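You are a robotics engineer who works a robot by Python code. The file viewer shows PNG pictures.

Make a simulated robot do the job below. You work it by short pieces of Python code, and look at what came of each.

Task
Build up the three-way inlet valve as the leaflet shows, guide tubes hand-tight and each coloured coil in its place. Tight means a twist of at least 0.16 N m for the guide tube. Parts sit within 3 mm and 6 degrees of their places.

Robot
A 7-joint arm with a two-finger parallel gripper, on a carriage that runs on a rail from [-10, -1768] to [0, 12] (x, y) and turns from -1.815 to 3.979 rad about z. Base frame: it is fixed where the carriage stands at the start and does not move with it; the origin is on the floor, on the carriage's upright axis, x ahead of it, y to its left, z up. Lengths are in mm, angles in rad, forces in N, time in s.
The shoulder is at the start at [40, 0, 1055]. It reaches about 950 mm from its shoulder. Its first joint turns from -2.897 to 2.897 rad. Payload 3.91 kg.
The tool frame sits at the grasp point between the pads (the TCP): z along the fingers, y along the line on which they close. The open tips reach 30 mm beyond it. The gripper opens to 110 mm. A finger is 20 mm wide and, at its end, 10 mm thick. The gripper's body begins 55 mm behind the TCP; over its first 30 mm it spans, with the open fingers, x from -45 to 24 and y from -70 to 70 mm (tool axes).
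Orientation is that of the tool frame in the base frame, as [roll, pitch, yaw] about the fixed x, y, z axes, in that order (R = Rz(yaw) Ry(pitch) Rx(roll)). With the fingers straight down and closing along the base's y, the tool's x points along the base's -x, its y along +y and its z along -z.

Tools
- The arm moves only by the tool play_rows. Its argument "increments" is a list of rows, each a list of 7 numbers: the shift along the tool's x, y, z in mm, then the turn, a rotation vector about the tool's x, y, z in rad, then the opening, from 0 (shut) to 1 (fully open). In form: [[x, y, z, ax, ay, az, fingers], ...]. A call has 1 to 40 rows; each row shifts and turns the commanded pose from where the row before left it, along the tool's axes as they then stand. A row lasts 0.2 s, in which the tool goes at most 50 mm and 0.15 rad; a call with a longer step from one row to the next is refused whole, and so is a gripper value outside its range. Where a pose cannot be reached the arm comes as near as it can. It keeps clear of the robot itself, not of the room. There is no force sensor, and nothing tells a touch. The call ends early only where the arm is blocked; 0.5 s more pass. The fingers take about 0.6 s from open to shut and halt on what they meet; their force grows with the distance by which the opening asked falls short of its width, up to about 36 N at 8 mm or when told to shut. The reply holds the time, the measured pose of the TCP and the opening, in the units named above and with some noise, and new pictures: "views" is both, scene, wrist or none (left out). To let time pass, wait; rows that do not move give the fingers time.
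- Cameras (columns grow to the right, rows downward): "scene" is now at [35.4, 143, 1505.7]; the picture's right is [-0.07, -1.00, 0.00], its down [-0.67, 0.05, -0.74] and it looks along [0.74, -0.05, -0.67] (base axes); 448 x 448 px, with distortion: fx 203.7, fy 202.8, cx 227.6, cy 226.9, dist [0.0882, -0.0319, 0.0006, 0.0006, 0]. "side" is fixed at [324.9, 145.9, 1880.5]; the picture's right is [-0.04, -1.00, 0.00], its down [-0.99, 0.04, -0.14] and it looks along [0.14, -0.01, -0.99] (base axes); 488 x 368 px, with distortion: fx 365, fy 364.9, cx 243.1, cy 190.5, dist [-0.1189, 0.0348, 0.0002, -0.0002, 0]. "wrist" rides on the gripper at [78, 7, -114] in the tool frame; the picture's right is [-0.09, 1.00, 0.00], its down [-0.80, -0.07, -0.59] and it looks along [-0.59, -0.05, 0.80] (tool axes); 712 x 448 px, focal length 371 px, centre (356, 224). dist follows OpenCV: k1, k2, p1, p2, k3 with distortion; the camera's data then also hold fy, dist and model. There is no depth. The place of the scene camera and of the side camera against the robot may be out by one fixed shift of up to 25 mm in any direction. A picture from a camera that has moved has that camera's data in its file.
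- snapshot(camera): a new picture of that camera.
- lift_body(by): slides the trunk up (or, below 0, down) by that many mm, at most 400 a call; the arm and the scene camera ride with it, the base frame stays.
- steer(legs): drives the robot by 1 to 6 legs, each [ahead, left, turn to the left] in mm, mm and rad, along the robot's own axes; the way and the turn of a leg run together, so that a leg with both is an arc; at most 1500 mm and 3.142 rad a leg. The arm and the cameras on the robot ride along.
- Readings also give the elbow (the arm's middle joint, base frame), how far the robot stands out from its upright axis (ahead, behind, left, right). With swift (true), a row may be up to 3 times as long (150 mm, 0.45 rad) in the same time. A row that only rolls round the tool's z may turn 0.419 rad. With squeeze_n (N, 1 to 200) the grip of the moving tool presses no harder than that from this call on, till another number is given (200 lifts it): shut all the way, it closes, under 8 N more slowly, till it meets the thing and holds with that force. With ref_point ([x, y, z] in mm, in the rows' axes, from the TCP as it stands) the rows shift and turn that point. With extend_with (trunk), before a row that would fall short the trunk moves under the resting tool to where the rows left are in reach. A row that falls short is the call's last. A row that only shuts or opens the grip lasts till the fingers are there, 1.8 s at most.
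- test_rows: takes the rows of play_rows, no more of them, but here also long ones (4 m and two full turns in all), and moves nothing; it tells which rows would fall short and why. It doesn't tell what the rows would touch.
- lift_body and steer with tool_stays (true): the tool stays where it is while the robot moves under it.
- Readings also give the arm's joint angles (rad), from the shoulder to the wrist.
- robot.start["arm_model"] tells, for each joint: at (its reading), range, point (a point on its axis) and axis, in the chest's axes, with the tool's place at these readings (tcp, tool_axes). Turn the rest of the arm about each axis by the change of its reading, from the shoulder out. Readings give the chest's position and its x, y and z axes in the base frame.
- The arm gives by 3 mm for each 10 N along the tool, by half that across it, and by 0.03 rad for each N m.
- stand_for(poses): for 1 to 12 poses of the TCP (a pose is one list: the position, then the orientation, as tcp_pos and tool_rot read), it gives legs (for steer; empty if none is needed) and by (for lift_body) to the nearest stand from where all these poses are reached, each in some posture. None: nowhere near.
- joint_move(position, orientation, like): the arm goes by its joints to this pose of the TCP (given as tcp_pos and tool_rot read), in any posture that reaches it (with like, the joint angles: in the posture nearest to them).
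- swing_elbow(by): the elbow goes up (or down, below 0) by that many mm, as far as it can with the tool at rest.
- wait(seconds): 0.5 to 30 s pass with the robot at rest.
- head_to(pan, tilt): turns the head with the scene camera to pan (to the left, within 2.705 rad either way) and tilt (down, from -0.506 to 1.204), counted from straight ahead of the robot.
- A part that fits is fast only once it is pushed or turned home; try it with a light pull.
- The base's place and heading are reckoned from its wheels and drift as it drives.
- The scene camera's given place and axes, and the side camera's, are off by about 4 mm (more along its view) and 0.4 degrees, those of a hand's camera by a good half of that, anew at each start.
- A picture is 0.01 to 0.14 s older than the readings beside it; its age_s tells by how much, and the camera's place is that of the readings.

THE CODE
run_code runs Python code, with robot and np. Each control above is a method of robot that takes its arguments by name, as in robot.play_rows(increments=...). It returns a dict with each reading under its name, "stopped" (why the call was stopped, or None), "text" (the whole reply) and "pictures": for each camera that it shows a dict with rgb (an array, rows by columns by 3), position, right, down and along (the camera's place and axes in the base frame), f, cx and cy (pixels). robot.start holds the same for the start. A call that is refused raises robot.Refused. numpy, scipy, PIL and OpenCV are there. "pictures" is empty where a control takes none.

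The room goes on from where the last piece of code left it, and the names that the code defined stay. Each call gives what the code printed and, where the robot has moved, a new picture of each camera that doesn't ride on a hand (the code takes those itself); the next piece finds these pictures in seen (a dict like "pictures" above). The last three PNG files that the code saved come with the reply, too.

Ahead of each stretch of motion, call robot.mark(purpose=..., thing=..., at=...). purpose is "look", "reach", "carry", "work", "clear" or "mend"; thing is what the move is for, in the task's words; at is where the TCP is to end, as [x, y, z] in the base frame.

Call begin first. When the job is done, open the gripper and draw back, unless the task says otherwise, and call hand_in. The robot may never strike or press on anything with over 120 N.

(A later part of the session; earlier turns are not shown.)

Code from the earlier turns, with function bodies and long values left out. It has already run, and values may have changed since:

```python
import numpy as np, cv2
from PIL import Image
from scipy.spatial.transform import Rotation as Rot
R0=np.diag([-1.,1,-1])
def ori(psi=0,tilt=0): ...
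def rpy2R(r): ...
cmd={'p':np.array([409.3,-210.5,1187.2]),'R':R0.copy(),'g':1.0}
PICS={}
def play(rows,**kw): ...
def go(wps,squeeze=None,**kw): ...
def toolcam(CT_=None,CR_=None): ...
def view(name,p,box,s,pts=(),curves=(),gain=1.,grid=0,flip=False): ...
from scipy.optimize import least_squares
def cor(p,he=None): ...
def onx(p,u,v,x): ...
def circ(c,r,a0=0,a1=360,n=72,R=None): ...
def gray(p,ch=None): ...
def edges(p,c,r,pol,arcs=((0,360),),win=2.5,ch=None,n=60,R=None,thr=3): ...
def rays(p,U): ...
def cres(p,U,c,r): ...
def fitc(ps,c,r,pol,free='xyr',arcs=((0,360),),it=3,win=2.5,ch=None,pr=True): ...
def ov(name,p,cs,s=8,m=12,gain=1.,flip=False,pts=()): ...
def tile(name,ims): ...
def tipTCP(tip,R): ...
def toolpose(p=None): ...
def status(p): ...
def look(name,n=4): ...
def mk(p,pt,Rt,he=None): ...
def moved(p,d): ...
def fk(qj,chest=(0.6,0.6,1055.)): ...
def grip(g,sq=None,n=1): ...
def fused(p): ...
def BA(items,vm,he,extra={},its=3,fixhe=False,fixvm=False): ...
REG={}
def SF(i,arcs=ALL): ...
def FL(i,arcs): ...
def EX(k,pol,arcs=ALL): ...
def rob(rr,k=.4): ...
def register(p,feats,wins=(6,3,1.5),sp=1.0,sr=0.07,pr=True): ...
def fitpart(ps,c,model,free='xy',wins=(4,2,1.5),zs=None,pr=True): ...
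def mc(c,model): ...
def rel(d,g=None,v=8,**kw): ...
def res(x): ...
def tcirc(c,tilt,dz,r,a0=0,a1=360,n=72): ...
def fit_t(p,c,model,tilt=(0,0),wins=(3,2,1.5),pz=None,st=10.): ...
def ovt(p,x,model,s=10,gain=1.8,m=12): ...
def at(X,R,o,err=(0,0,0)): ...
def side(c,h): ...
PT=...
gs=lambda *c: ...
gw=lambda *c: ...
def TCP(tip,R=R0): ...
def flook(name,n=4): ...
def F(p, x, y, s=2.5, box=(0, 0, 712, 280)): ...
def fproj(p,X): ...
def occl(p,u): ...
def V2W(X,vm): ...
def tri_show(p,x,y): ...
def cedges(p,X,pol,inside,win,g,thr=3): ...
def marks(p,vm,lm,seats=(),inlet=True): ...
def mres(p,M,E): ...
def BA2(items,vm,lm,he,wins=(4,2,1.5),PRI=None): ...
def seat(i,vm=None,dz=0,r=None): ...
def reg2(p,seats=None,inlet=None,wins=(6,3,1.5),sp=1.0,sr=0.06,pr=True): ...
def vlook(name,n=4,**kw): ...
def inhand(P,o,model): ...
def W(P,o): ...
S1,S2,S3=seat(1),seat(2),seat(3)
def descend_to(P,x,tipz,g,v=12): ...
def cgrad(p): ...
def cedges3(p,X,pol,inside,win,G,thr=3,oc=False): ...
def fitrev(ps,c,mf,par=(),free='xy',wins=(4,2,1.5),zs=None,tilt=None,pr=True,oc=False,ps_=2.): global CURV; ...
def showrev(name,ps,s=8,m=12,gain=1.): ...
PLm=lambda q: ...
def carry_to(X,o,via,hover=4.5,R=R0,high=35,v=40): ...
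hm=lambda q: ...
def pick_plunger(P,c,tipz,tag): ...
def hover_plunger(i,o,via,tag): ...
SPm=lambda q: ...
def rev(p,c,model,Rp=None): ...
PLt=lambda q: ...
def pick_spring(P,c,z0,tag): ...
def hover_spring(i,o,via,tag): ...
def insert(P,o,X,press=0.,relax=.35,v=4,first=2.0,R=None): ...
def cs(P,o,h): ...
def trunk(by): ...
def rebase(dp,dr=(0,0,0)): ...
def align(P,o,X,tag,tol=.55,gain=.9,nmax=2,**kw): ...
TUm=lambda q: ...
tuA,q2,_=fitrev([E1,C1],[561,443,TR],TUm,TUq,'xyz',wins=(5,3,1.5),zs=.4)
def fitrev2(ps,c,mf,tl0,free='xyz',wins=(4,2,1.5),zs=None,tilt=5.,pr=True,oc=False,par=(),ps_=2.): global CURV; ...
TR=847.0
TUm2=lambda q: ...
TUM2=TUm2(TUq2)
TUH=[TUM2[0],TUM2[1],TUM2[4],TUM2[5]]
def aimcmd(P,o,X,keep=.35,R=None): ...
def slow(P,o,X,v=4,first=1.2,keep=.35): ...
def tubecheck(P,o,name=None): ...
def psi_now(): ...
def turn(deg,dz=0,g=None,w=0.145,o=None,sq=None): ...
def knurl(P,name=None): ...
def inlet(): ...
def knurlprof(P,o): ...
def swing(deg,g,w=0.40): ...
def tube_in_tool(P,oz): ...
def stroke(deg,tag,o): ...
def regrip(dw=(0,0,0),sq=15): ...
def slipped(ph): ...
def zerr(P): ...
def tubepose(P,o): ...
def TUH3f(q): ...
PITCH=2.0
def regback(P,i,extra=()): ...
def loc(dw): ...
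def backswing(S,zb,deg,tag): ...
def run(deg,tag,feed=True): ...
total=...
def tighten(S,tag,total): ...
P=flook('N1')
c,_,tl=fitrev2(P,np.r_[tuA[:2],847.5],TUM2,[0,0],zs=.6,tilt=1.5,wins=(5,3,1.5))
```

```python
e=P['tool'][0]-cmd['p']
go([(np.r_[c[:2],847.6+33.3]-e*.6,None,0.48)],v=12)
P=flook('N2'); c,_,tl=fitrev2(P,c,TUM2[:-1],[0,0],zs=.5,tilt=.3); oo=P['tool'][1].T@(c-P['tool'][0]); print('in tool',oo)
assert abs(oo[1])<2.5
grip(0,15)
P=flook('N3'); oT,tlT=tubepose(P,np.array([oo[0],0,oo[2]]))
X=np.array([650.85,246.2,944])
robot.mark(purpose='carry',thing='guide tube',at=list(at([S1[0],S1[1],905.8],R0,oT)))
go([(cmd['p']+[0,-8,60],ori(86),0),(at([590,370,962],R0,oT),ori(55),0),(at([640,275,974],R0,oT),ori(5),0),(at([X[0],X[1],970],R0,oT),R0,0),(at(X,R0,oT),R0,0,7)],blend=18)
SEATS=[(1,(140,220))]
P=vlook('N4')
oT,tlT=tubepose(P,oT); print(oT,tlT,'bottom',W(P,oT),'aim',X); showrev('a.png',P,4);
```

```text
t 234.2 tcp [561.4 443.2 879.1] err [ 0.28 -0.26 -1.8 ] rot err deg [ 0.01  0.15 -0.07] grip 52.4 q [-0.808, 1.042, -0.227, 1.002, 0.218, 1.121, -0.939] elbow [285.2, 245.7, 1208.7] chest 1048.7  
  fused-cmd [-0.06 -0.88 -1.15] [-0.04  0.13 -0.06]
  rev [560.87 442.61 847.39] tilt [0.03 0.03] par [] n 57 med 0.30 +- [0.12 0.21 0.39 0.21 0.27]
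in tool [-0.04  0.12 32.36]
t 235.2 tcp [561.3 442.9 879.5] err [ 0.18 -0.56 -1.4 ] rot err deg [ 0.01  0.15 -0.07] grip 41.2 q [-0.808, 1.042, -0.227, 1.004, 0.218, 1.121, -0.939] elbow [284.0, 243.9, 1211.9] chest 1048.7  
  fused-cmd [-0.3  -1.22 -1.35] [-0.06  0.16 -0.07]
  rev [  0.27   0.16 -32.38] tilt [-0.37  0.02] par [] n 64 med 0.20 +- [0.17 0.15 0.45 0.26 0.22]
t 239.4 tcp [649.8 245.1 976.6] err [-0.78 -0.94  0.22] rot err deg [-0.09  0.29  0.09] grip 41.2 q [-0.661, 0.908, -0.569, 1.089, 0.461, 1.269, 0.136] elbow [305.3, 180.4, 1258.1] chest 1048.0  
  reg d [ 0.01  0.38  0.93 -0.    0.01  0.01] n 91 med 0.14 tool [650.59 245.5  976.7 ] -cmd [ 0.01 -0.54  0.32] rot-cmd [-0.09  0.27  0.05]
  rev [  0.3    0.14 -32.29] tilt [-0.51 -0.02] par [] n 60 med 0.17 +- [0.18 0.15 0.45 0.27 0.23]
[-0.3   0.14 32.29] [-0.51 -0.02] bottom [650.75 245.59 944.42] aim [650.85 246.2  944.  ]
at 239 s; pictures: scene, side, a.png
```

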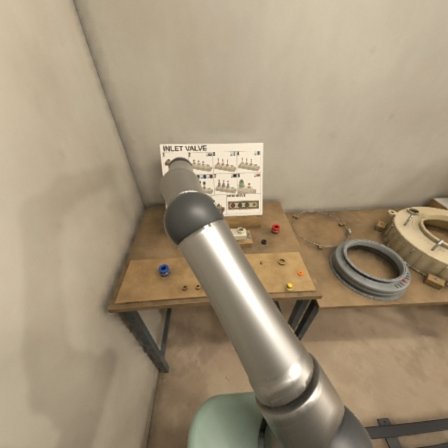

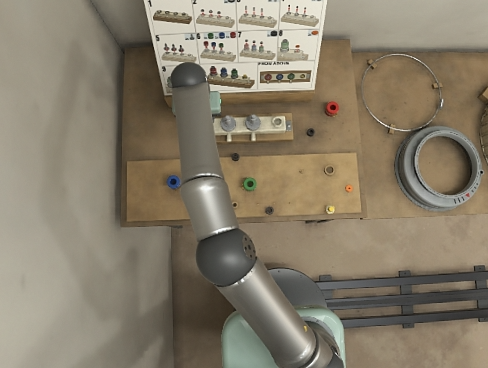

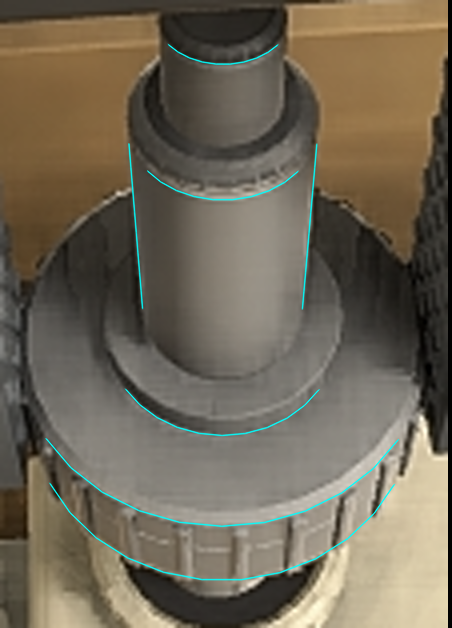

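```python
EM=np.array([0.1,-0.3,-0.2]); SEATS=[]
slow(P,oT,[650.8,246.25,927],v=3.5,keep=.5)
P=vlook('N5'); o2,t2=tubepose(P,oT); print('bottom',W(P,o2))
assert abs(W(P,o2)[2]-927)<1.6 and np.linalg.norm(o2-oT)<.7
slow(P,oT,[S1[0]-.1,S1[1]+.1,911],v=4,keep=.5)
P=vlook('N6'); o2,t2=tubepose(P,oT); print('bottom',W(P,o2))
assert abs(W(P,o2)[2]-911)<1.6 and np.linalg.norm(o2-oT)<.7
slow(P,oT,[S1[0]-.1,S1[1],903.2],v=3,keep=.5)
P=vlook('N7'); o2,t2=tubepose(P,oT); print('bottom',W(P,o2),knurlprof(P,o2)); c,_,_=fitrev(P,[S1[0],S1[1],906],TUH[1:],free='z',wins=(3,1.5)); o3=P['tool'][1].T@(c-P['tool'][0]); print(o3)
view('a.png',P,(240,40,480,270),3,flip=True);
```

```text
move [  0.01   0.54 -17.16]
t 240.7 tcp [650.4 245.5 960.5] err [-0.19 -1.08  1.27] rot err deg [-0.09  0.17  0.09] grip 41.2 q [-0.661, 0.923, -0.56, 1.107, 0.466, 1.234, 0.131] elbow [306.3, 184.5, 1252.2] chest 1048.0  
  reg d [ 0.28 -0.18  0.35 -0.01  0.    0.01] n 80 med 0.15 tool [651.04 245.71 959.3 ] -cmd [ 0.45 -0.87  0.07] rot-cmd [-0.03  0.19  0.09]
  rev [  0.28   0.16 -32.19] tilt [-0.56 -0.01] par [] n 62 med 0.19 +- [0.17 0.16 0.45 0.26 0.24]
bottom [651.22 245.86 927.11]
  move [  0.11  -0.23 -15.88]
t 241.9 tcp [651.9 245.5 943.3] err [ 1.19 -0.85 -0.05] rot err deg [-0.09  0.17  0.09] grip 41.2 q [-0.658, 0.941, -0.55, 1.117, 0.469, 1.208, 0.127] elbow [307.5, 185.3, 1248.0] chest 1048.0  
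  reg d [ 0.43  0.12  1.   -0.01  0.   -0.01] n 77 med 0.15 tool [651.75 246.11 943.79] -cmd [ 1.04 -0.23  0.45] rot-cmd [-0.06  0.23  0.09]
  rev [  0.35   0.15 -32.16] tilt [-0.66 -0.02] par [] n 60 med 0.19 +- [0.17 0.17 0.45 0.26 0.25]
bottom [651.97 246.22 911.64]
  move [-0.28 -0.4  -7.99]
t 242.6 tcp [652.  245.4 939.3] err [ 1.57 -0.55  3.94] rot err deg [0.09 0.06 0.15] grip 41.2 q [-0.658, 0.942, -0.546, 1.126, 0.471, 1.192, 0.124] elbow [311.8, 182.9, 1250.7] chest 1048.1  
  reg d [-0.1  -0.34  0.87 -0.01  0.    0.  ] n 75 med 0.14 tool [651.07 245.61 939.05] -cmd [ 0.65 -0.33  3.68] rot-cmd [0.05 0.06 0.17]
  rev [ -0.77   0.01 -32.01] tilt [ 1.06 -0.29] par [] n 58 med 0.22 +- [0.18 0.19 0.45 0.3  0.3 ]
bottom [650.27 245.65 907.03] (np.float64(1.8504609081192676), np.float64(0.4893943433634382))
  rev [651.27 245.79 905.68] tilt [0. 0.] par [] n 39 med 0.34 +- [0.22]
[-0.23  0.14 33.36]
at 243 s; pictures: scene, side, a.png
```

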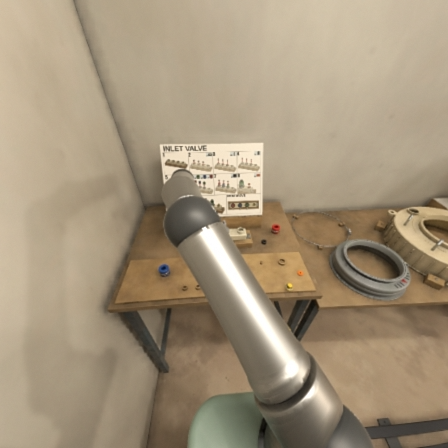

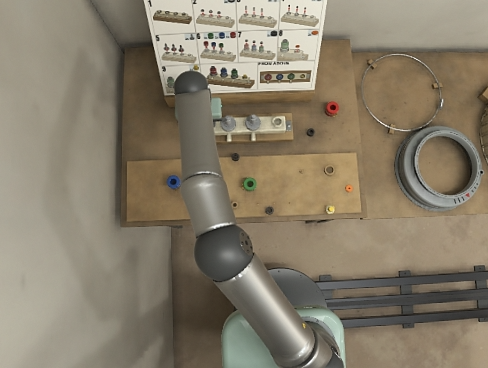

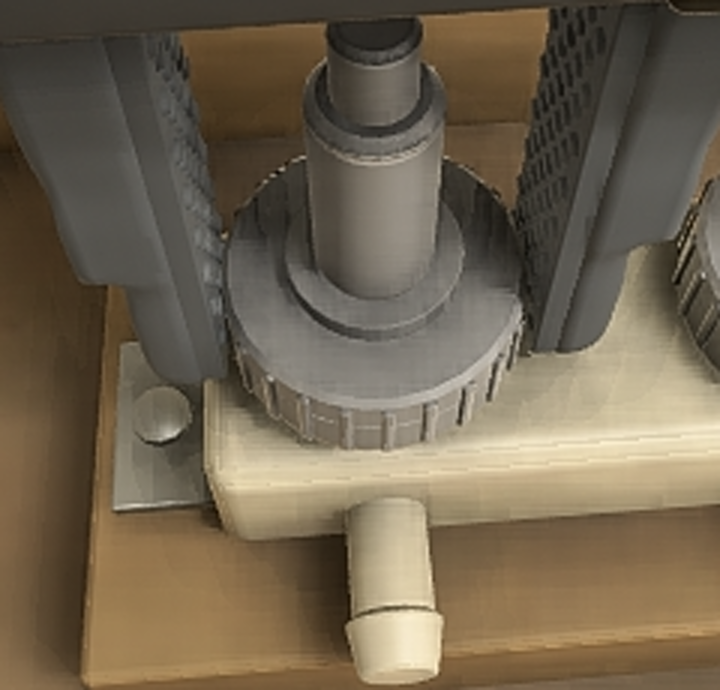

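```python
robot.mark(purpose='work',thing='guide tube',at=list(cmd['p']))
oT=np.array([0,0.1,33.3])
rows=[[0,0,0,0,0,0.12,0]]+[[0,0,0,0,0,float((np.radians(165)-.24)/11),0]]*11+[[0,0,0,0,0,0.12,0]]
play(rows)
P=flook('N8')
def regback1(P):
    # tubes 2 and 3 as landmarks
    g=cgrad(P); d=np.zeros(6); mdl=[TUM2[1],TUM2[4],TUM2[5]]
    M=lambda q:sum([rev(q,np.r_[seat(j)[:2],899.8],mdl) for j in (2,3)],[])
    for w in (4,2,1.5):
        q=moved(P,d);E=[cedges3(q,*m,w,g,oc=True) for m in M(q)]
        s=least_squares(lambda x:np.r_[rob(mres(moved(P,x),M(moved(P,x)),E)),x[:3]/.8,x[3:]/.06],d);d=s.x
    print('  reg',d); return moved(P,d)
q=regback1(P)
c,_,_=fitrev(q,[S1[0],S1[1],905],TUH[1:],free='z',wins=(3,1.5)); o2=q['tool'][1].T@(c-q['tool'][0]); print(o2,knurlprof(q,o2))
view('a.png',q,(0,0,712,280),2.5,flip=True,curves=CURV[0]);
```

```text
t 245.6 tcp [650.5 246.3 937.7] err [0.07 0.35 2.34] rot err deg [0.03 0.01 0.01] grip 40.9 q [-0.855, 1.115, -1.044, 1.131, 0.92, 1.347, 2.805] elbow [295.4, 242.3, 1201.5] chest 1050.8  
  fused-cmd [ 0.7  -0.54  2.48] [-0.03  0.01 -0.03]
  reg [ 0.15  0.45 -0.76  0.02 -0.    0.02]
  rev [651.27 245.79 904.72] tilt [0. 0.] par [] n 34 med 0.18 +- [0.22]
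[-0.03  0.06 32.37] (np.float64(-1.3099697674405524), np.float64(0.3914967893086287))
at 246 s; pictures: scene, side, a.png
```

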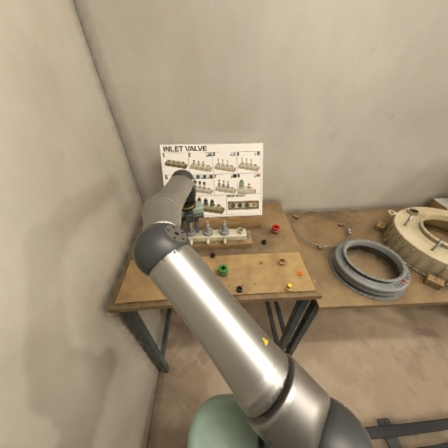

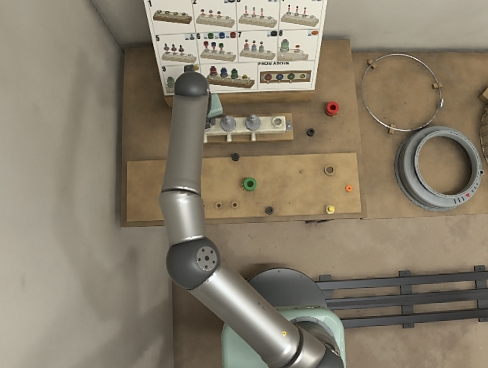

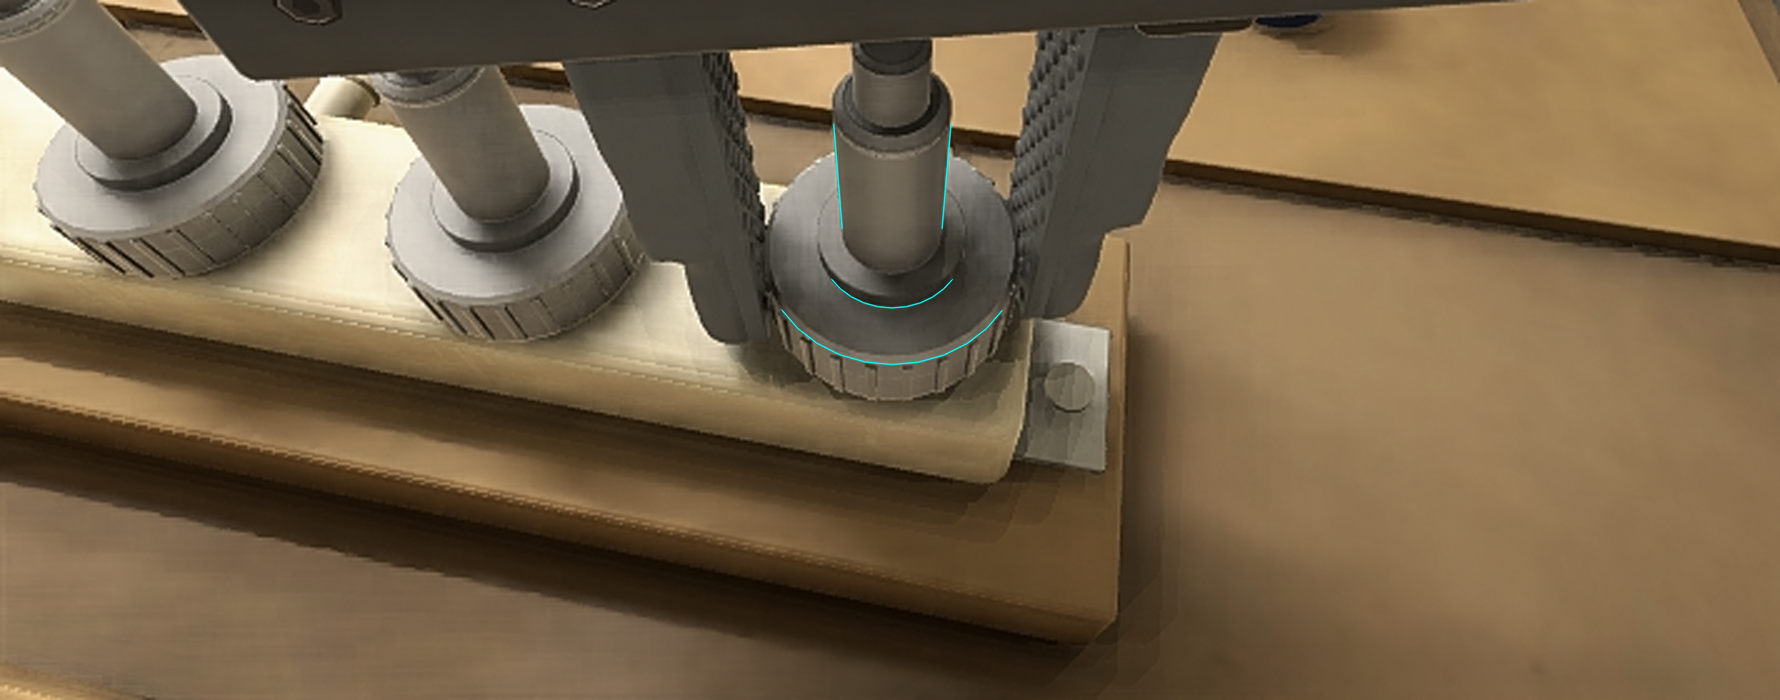

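```python
total=163
for k in range(2):
    zb=905.8-total/360*PITCH
    ph1=backswing(S1,zb,330,'N9_%d'%k)
    P,ph=run(330,'N10_%d'%k); total+=330
    q=regback1(P); c,_,_=fitrev(q,[S1[0],S1[1],zb-1.8],TUH[1:],free='z',wins=(3,1.5)); print('total',total,'expected z',905.8-total/360*PITCH)
    assert abs(c[2]-(905.8-total/360*PITCH))<1.0
P=tighten(S1,'N11',total)
view('a.png',P,(0,0,712,280),2.5,flip=True);
```

```text
t 249.9 tcp [649.9 243.3 938.3] err [-0.97 -2.49 -0.09] rot err deg [-0.03  0.01  0.1 ] grip 55.2 q [-0.361, 0.88, 0.037, 1.131, -0.031, 1.133, -2.484] elbow [337.1, 113.4, 1263.0] chest 1050.3  
  fused-cmd [-0.3  -1.53  0.52] [-0.    0.07  0.08]
  in tool [-0.   -0.98 34.02]
t 250.9 tcp [652.1 245.  938.9] err [ 1.23 -0.79  0.51] rot err deg [ 0.09 -0.02  0.1 ] grip 41.5 q [-0.36, 0.88, 0.038, 1.131, -0.03, 1.131, -2.485] elbow [336.7, 112.7, 1263.7] chest 1050.3  
  fused-cmd [ 0.72 -0.91  0.68] [0.1  0.02 0.11]
  gripped [-0.36  0.06 34.02] [-0.21  0.5 ]
t 256.1 tcp [650.7 244.7 936.9] err [-0.17 -1.09 -0.12] rot err deg [0.38 0.04 0.01] grip 41.4 q [-0.848, 1.107, -1.025, 1.134, 0.909, 1.339, 2.806] elbow [293.8, 239.5, 1205.0] chest 1049.3  
  fused-cmd [ 0.15 -0.96 -0.38] [0.29 0.03 0.01]
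  psi -165 in tool [-0.12  0.11 33.5 ] phase [-0.72  0.41]
  reg [ 0.2   0.79 -0.54  0.   -0.    0.  ]
  rev [651.27 245.79 902.96] tilt [0. 0.] par [] n 33 med 0.24 +- [0.24]
total 493 expected z 903.061111111111
t 260.3 tcp [651.2 245.  937.2] err [ 0.33 -0.79  0.64] rot err deg [0.12 0.32 0.33] grip 55.4 q [-0.361, 0.885, 0.035, 1.124, -0.024, 1.134, -2.491] elbow [335.3, 112.5, 1259.8] chest 1049.1  
  fused-cmd [ 0.84 -0.57  0.69] [0.16 0.2  0.23]
  in tool [-0.56  0.5  34.19]
t 261.4 tcp [651.1 244.7 937.1] err [ 0.23 -1.09  0.54] rot err deg [ 0.11  0.27 -0.13] grip 41.7 q [-0.363, 0.885, 0.033, 1.126, -0.023, 1.134, -2.485] elbow [335.3, 112.5, 1259.8] chest 1049.1  
  fused-cmd [ 0.56 -0.51  0.17] [ 0.1   0.22 -0.11]
  gripped [-0.7   0.02 34.2 ] [0.09 0.43]
t 266.6 tcp [651.8 245.8 934. ] err [ 0.93  0.01 -1.19] rot err deg [0.14 0.04 0.07] grip 41.5 q [-0.852, 1.117, -1.037, 1.131, 0.922, 1.342, 2.801] elbow [294.4, 241.9, 1197.7] chest 1049.7  
  fused-cmd [ 0.84 -0.06 -0.49] [0.13 0.03 0.1 ]
  psi -165 in tool [-0.42  0.08 33.5 ] phase [-1.44  0.44]
  reg [-0.19  0.08 -0.47  0.01 -0.   -0.01]
  rev [651.27 245.79 901.09] tilt [0. 0.] par [] n 34 med 0.20 +- [0.24]
total 823 expected z 901.2277777777778
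t 270.9 tcp [651.5 245.7 934.8] err [ 0.63 -0.09  0.07] rot err deg [0.3  0.1  0.16] grip 55.5 q [-0.367, 0.885, 0.026, 1.133, -0.019, 1.124, -2.491] elbow [338.5, 115.3, 1260.6] chest 1048.8  
  fused-cmd [ 0.36 -0.38 -0.46] [0.18 0.05 0.1 ]
  in tool [-0.29  0.35 33.04]
t 272.0 tcp [651.5 245.7 935.1] err [ 0.63 -0.09  0.37] rot err deg [0.3  0.1  0.27] grip 41.1 q [-0.365, 0.885, 0.028, 1.133, -0.019, 1.124, -2.492] elbow [338.5, 115.3, 1260.6] chest 1048.8  
  fused-cmd [ 0.42 -0.52 -0.35] [0.22 0.05 0.15]
  gripped [-0.26  0.12 33.04] [-1.11  0.44]
t 276.0 tcp [651.3 244.8 934. ] err [ 0.43 -0.99  0.3 ] rot err deg [0.34 0.08 0.32] grip 41.1 q [-0.777, 1.033, -0.827, 1.134, 0.735, 1.258, 1.424] elbow [302.1, 217.3, 1221.3] chest 1051.0  
  fused-cmd [ 0.89 -0.83  0.12] [0.32 0.13 0.24]
  psi -82 in tool [ 0.09  0.12 33.5 ] phase [-3.65  0.44]
t 277.2 tcp [651.2 244.6 934.2] err [ 0.33 -1.19  0.5 ] rot err deg [0.22 0.22 0.55] grip 41.8 q [-0.794, 1.052, -0.874, 1.131, 0.773, 1.279, 1.752] elbow [298.6, 224.4, 1218.8] chest 1051.0  
  fused-cmd [ 0.67 -1.29  0.15] [0.15 0.26 0.46]
  turned 20 slip mod 15: 7.5 back-twist 0.46 (free 0.24)
at 277 s; pictures: scene, side, a.png
```

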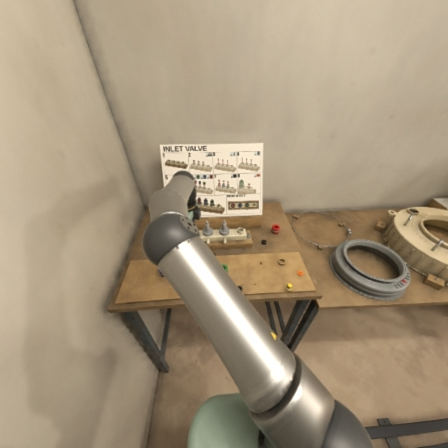

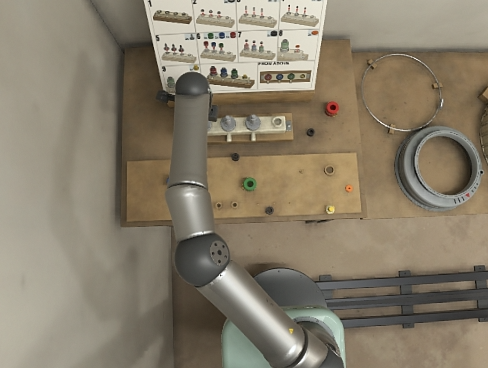

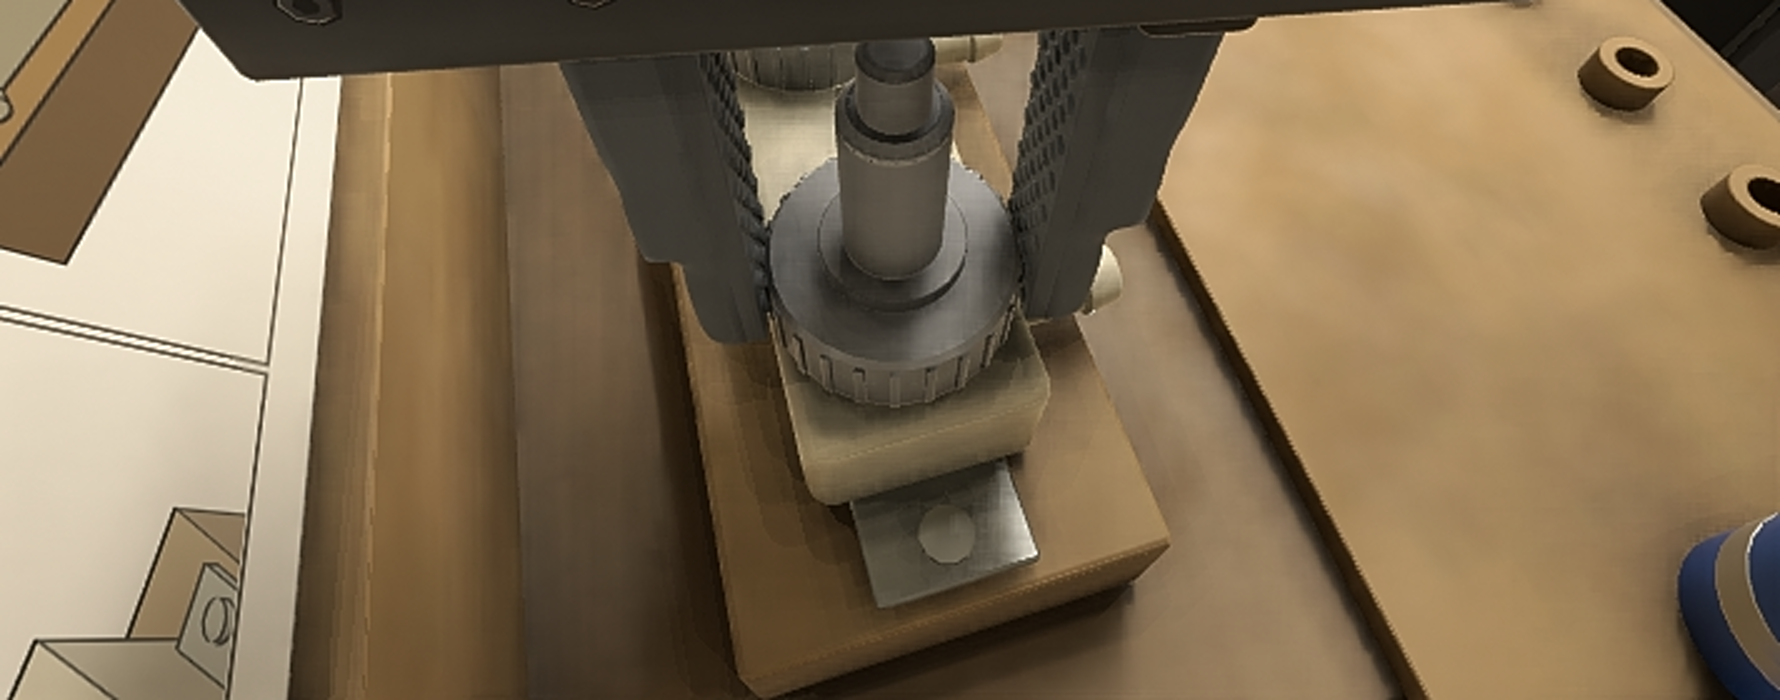

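```python
import inspect
import glob,os
print(sorted(glob.glob('*.png'),key=os.path.getmtime)[:400])
s=robot.snapshot(camera='side')['pictures']['side']; c=robot.snapshot(camera='scene')['pictures']['scene']; w=robot.snapshot(camera='wrist')['pictures']['wrist']
Image.fromarray(cv2.resize(s['rgb'],None,fx=2.5,fy=2.5,interpolation=cv2.INTER_CUBIC)).save('a.png')
Image.fromarray(cv2.resize(c['rgb'],None,fx=2.2,fy=2.2,interpolation=cv2.INTER_CUBIC)).save('b.png')
Image.fromarray(cv2.resize(w['rgb'][::-1,::-1],None,fx=1.6,fy=1.6,interpolation=cv2.INTER_CUBIC)).save('c.png')
```

```text
['c.png', 'b.png', 'a.png']
at 277 s; pictures: a.png, b.png, c.png
```

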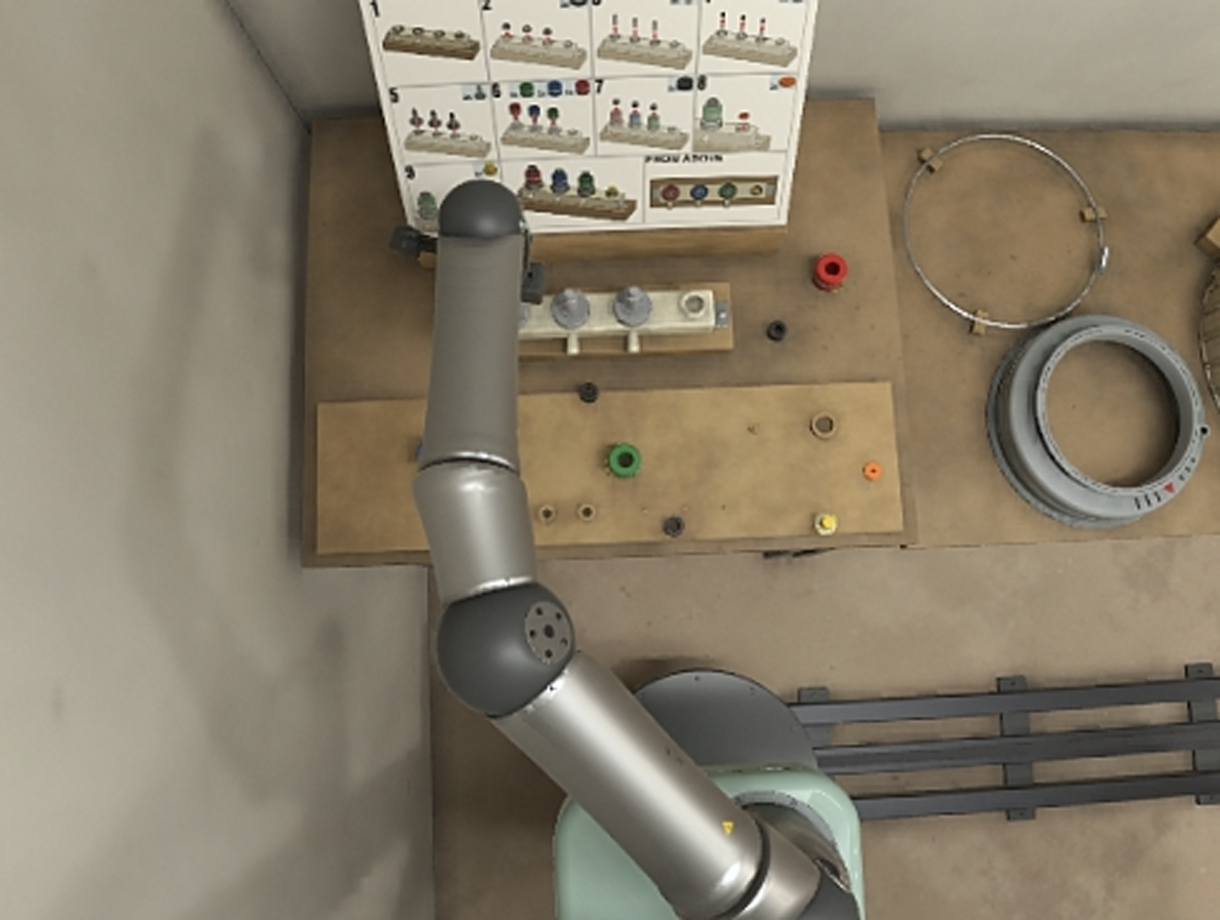

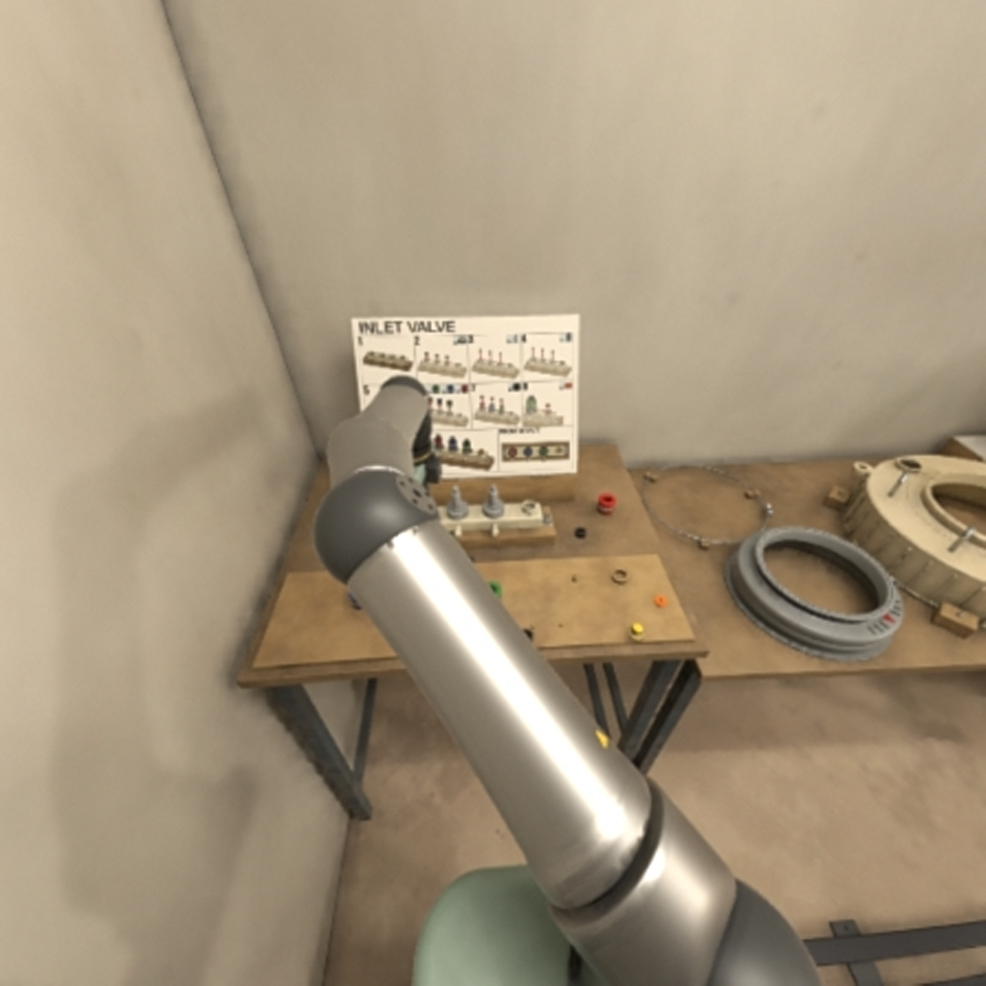

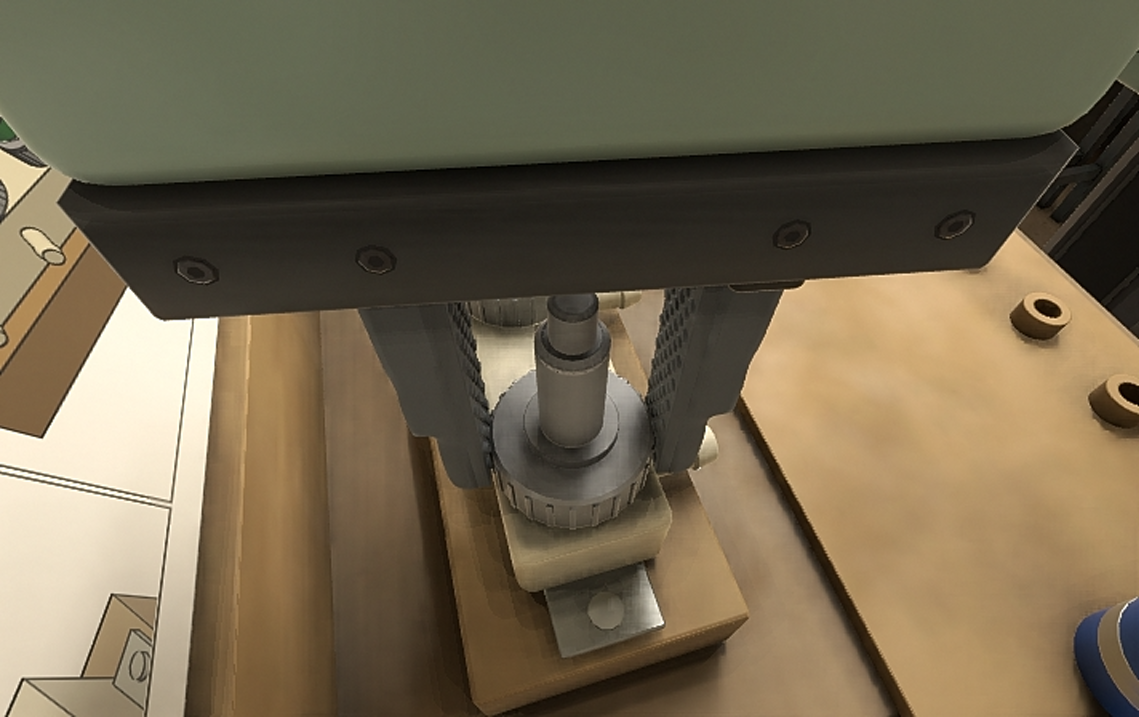

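```python
P=flook('N12a'); oN=tube_in_tool(P,33.5); print(oN,knurlprof(P,oN),zerr(P))
robot.mark(purpose='work',thing='guide tube',at=[651,246,934])
turn(11,0,w=0.09,o=oN)
P2=flook('N12b'); oN2=tube_in_tool(P2,33.5); print(oN2,knurlprof(P2,oN2),zerr(P2))
print('tool turned', np.degrees(Rot.from_matrix(P2['tool'][1]@P['tool'][1].T).as_rotvec())[2])
tile('a.png',[view(None,p,(280,90,440,260),4,flip=True) for p in (P,P2)])
```

```text
fused-cmd [ 0.67 -1.29  0.15] [0.15 0.26 0.46]
[ 0.48  0.09 33.5 ] (np.float64(3.8644398501396204), np.float64(0.44769669004955503)) 0.4601719380460893
t 278.5 tcp [651.5 246.  933. ] err [ 0.71  0.17 -0.7 ] rot err deg [0.09 0.06 0.15] grip 41.4 q [-0.81, 1.061, -0.902, 1.136, 0.798, 1.283, 1.943] elbow [296.6, 230.4, 1212.5] chest 1051.0  
  fused-cmd [ 0.32  0.32 -0.09] [0.1  0.03 0.08]
[-0.37  0.16 33.5 ] (np.float64(7.4016932241500735), np.float64(0.4100871951910159)) 0.08453358346416205
tool turned -11.375769919682483
at 278 s; pictures: scene, side, a.png
```

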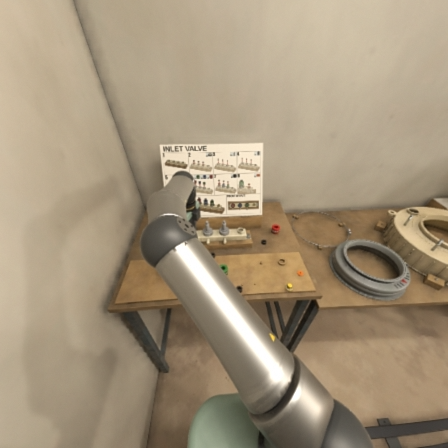

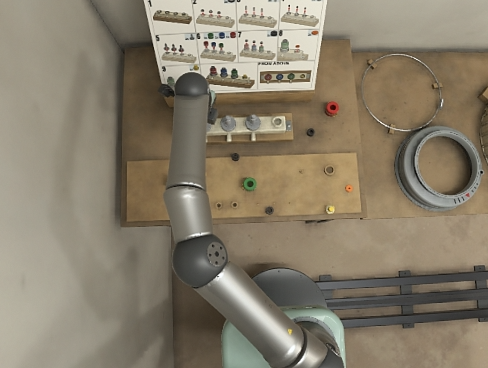

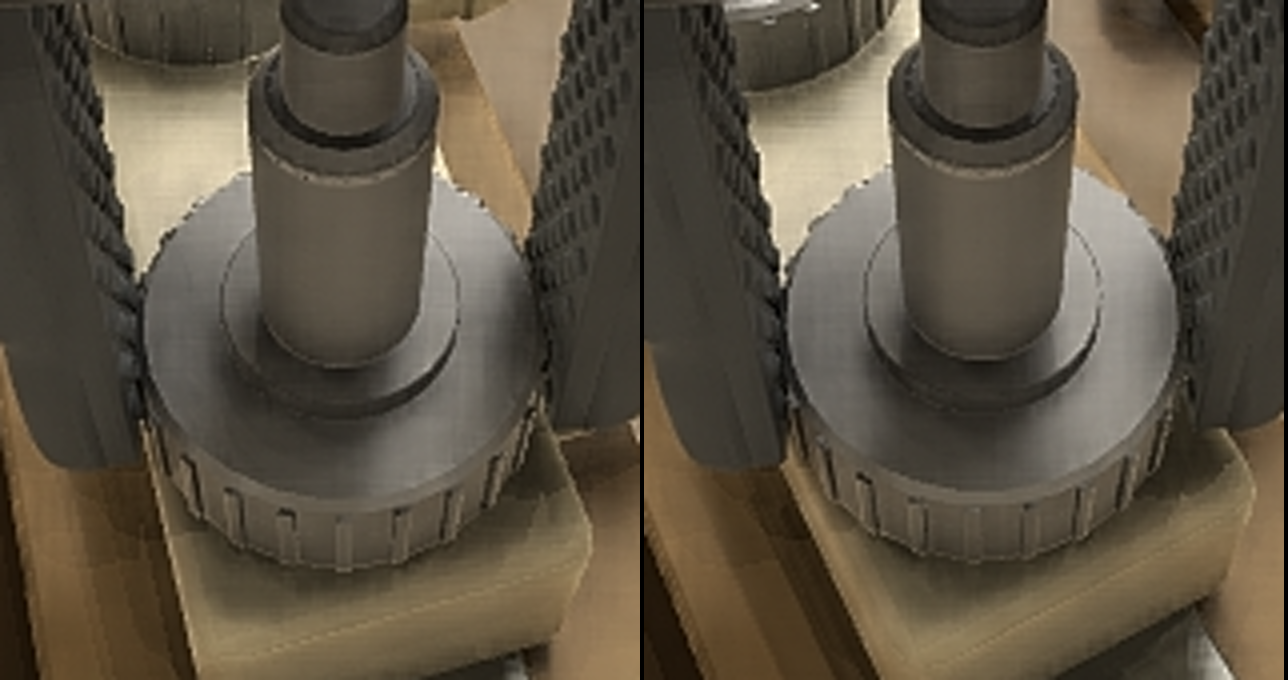

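```python
Image.fromarray(view(None,PICS['L1'],(0,0,712,448),2,flip=True)).save('a.png')
Image.fromarray(view(None,PICS['L2'],(0,0,712,448),2,flip=True)).save('b.png')
# which pictures show each coil best
def where(X,top=6):
    out=[]
    for k,p in REG.items():
        d=np.array(X)-p['position']
        if d@p['along']<=0: continue
        u=fproj(p,X)[0]
        if 40<u[0]<672 and 35<u[1]<235: out.append((round(np.linalg.norm(d)),k,u.round().tolist()))
    return sorted(out)[:top]
for n in ['blue','green','red','cap1','cap2','cap3','orange','yellow']: print(n,where(PT[n],12))
```

```text
blue [(149, 'K3', [615.0, 90.0]), (150, 'K2', [617.0, 89.0]), (172, 'K1', [574.0, 72.0]), (193, 'A2', [218.0, 222.0]), (225, 'F1', [545.0, 229.0]), (241, 'A1', [339.0, 146.0])]
green [(126, 'H2', [458.0, 71.0]), (126, 'H3', [458.0, 71.0]), (142, 'H1', [450.0, 50.0]), (164, 'I2', [654.0, 143.0]), (164, 'I3', [654.0, 142.0]), (179, 'I1', [618.0, 129.0]), (231, 'F1', [148.0, 231.0]), (265, 'K19_0', [638.0, 210.0]), (268, 'M11r', [46.0, 206.0]), (269, 'K19_4', [88.0, 233.0]), (558, 'w0', [658.0, 85.0])]
red []
cap1 []
cap2 [(198, 'H2', [512.0, 234.0]), (198, 'H3', [511.0, 234.0]), (209, 'H1', [503.0, 211.0]), (220, 'K21', [533.0, 51.0]), (221, 'K20', [533.0, 53.0]), (226, 'K19_1', [535.0, 86.0]), (227, 'K1', [200.0, 217.0]), (228, 'K19_4', [174.0, 97.0]), (229, 'M11r', [210.0, 137.0]), (231, 'K13_2', [179.0, 112.0]), (233, 'K16_2', [182.0, 126.0]), (235, 'K14', [520.0, 146.0])]
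cap3 [(274, 'K19_2', [40.0, 124.0]), (275, 'K13_0', [41.0, 124.0]), (275, 'K16_0', [40.0, 123.0]), (278, 'B2', [45.0, 118.0]), (278, 'K7', [45.0, 119.0]), (281, 'K13_3', [641.0, 168.0]), (281, 'K19_5', [641.0, 170.0]), (282, 'K16_3', [640.0, 168.0]), (282, 'K6', [51.0, 116.0]), (283, 'G5', [50.0, 113.0]), (283, 'G6', [49.0, 113.0]), (284, 'K9', [638.0, 166.0])]
orange [(475, 'w0', [398.0, 82.0])]
yellow []
at 278 s; pictures: a.png, b.png
```

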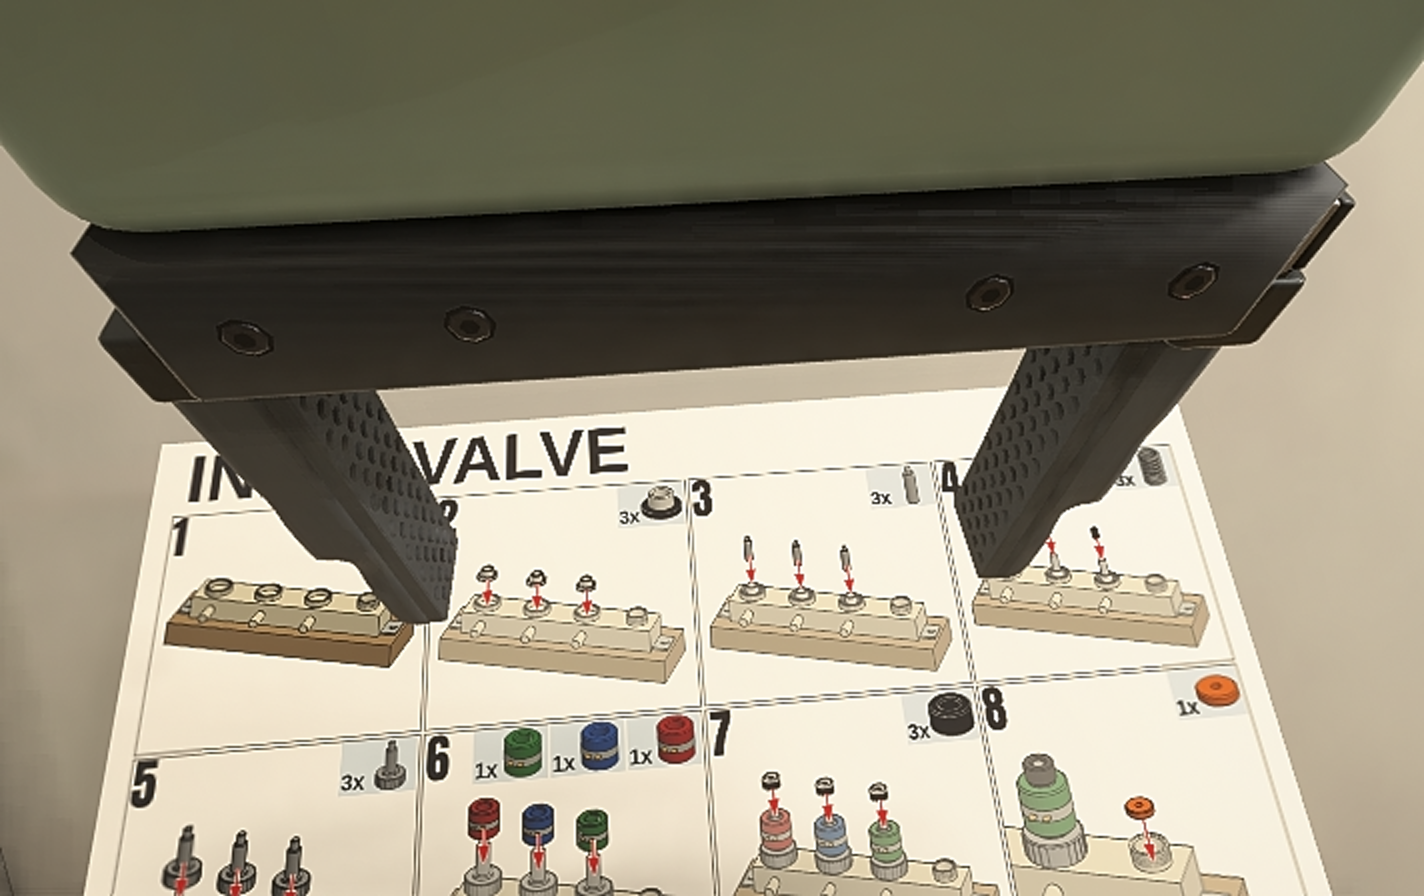

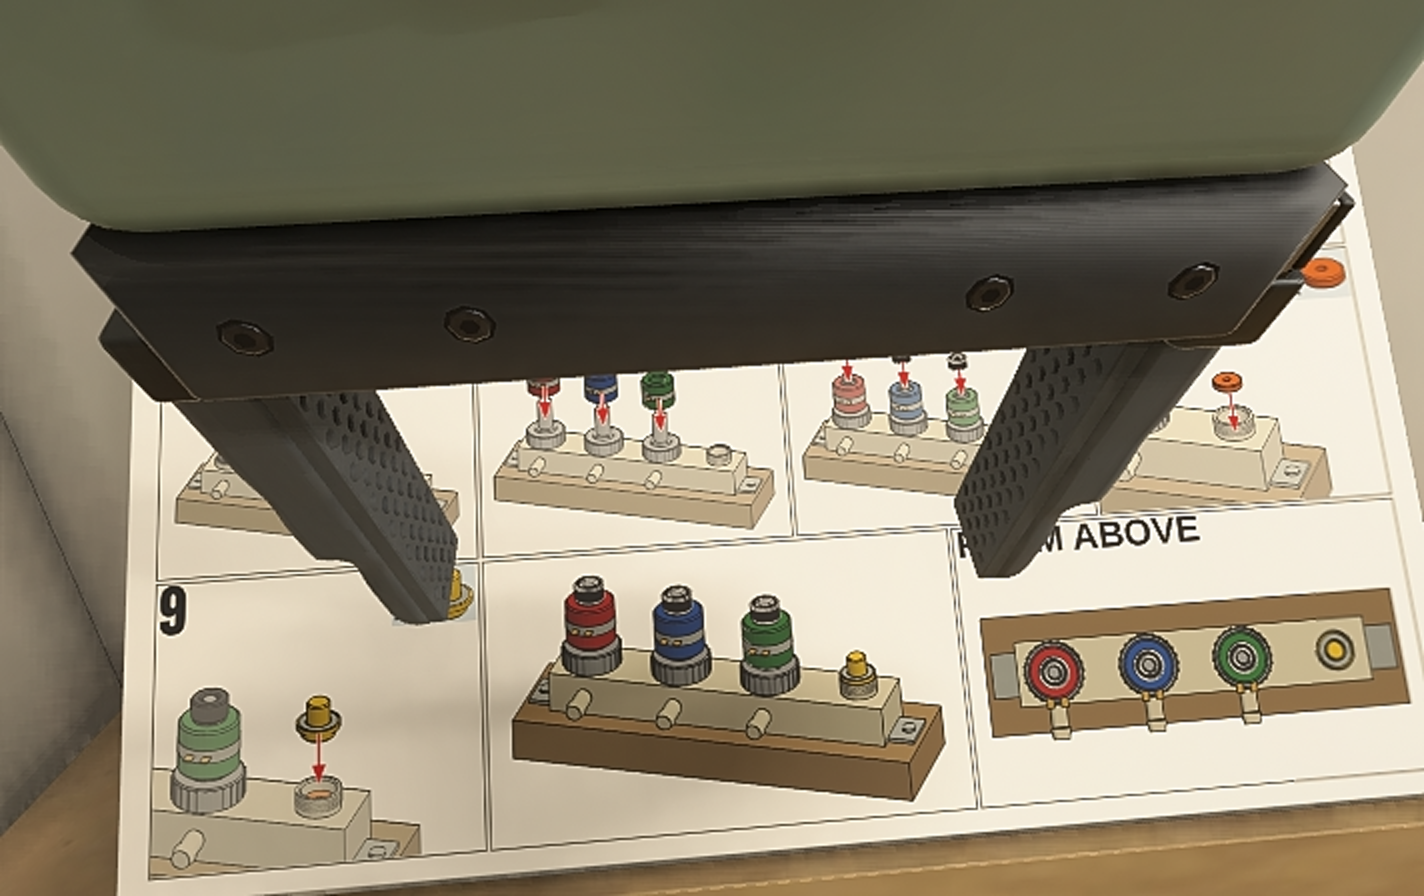

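```python
def around(p,X,r,s,**kw):
    u=fproj(p,X)[0]; return view(None,p,(u[0]-r,u[1]-r,u[0]+r,u[1]+r),s,flip=True,**kw)
tile('a.png',[around(REG[k],[500.5,337.3,865],75,3.2) for k in ['K2','K1','A1']])
tile('b.png',[around(REG[k],[484,124,865],80,3.2) for k in ['H2','I2','F1']])
tile('c.png',[view(None,PICS['L2'],(320,95,440,165),7,flip=True),view(None,PICS['L2'],(60,70,210,140),5,flip=True)])
```

```text
at 278 s; pictures: a.png, b.png, c.png
```

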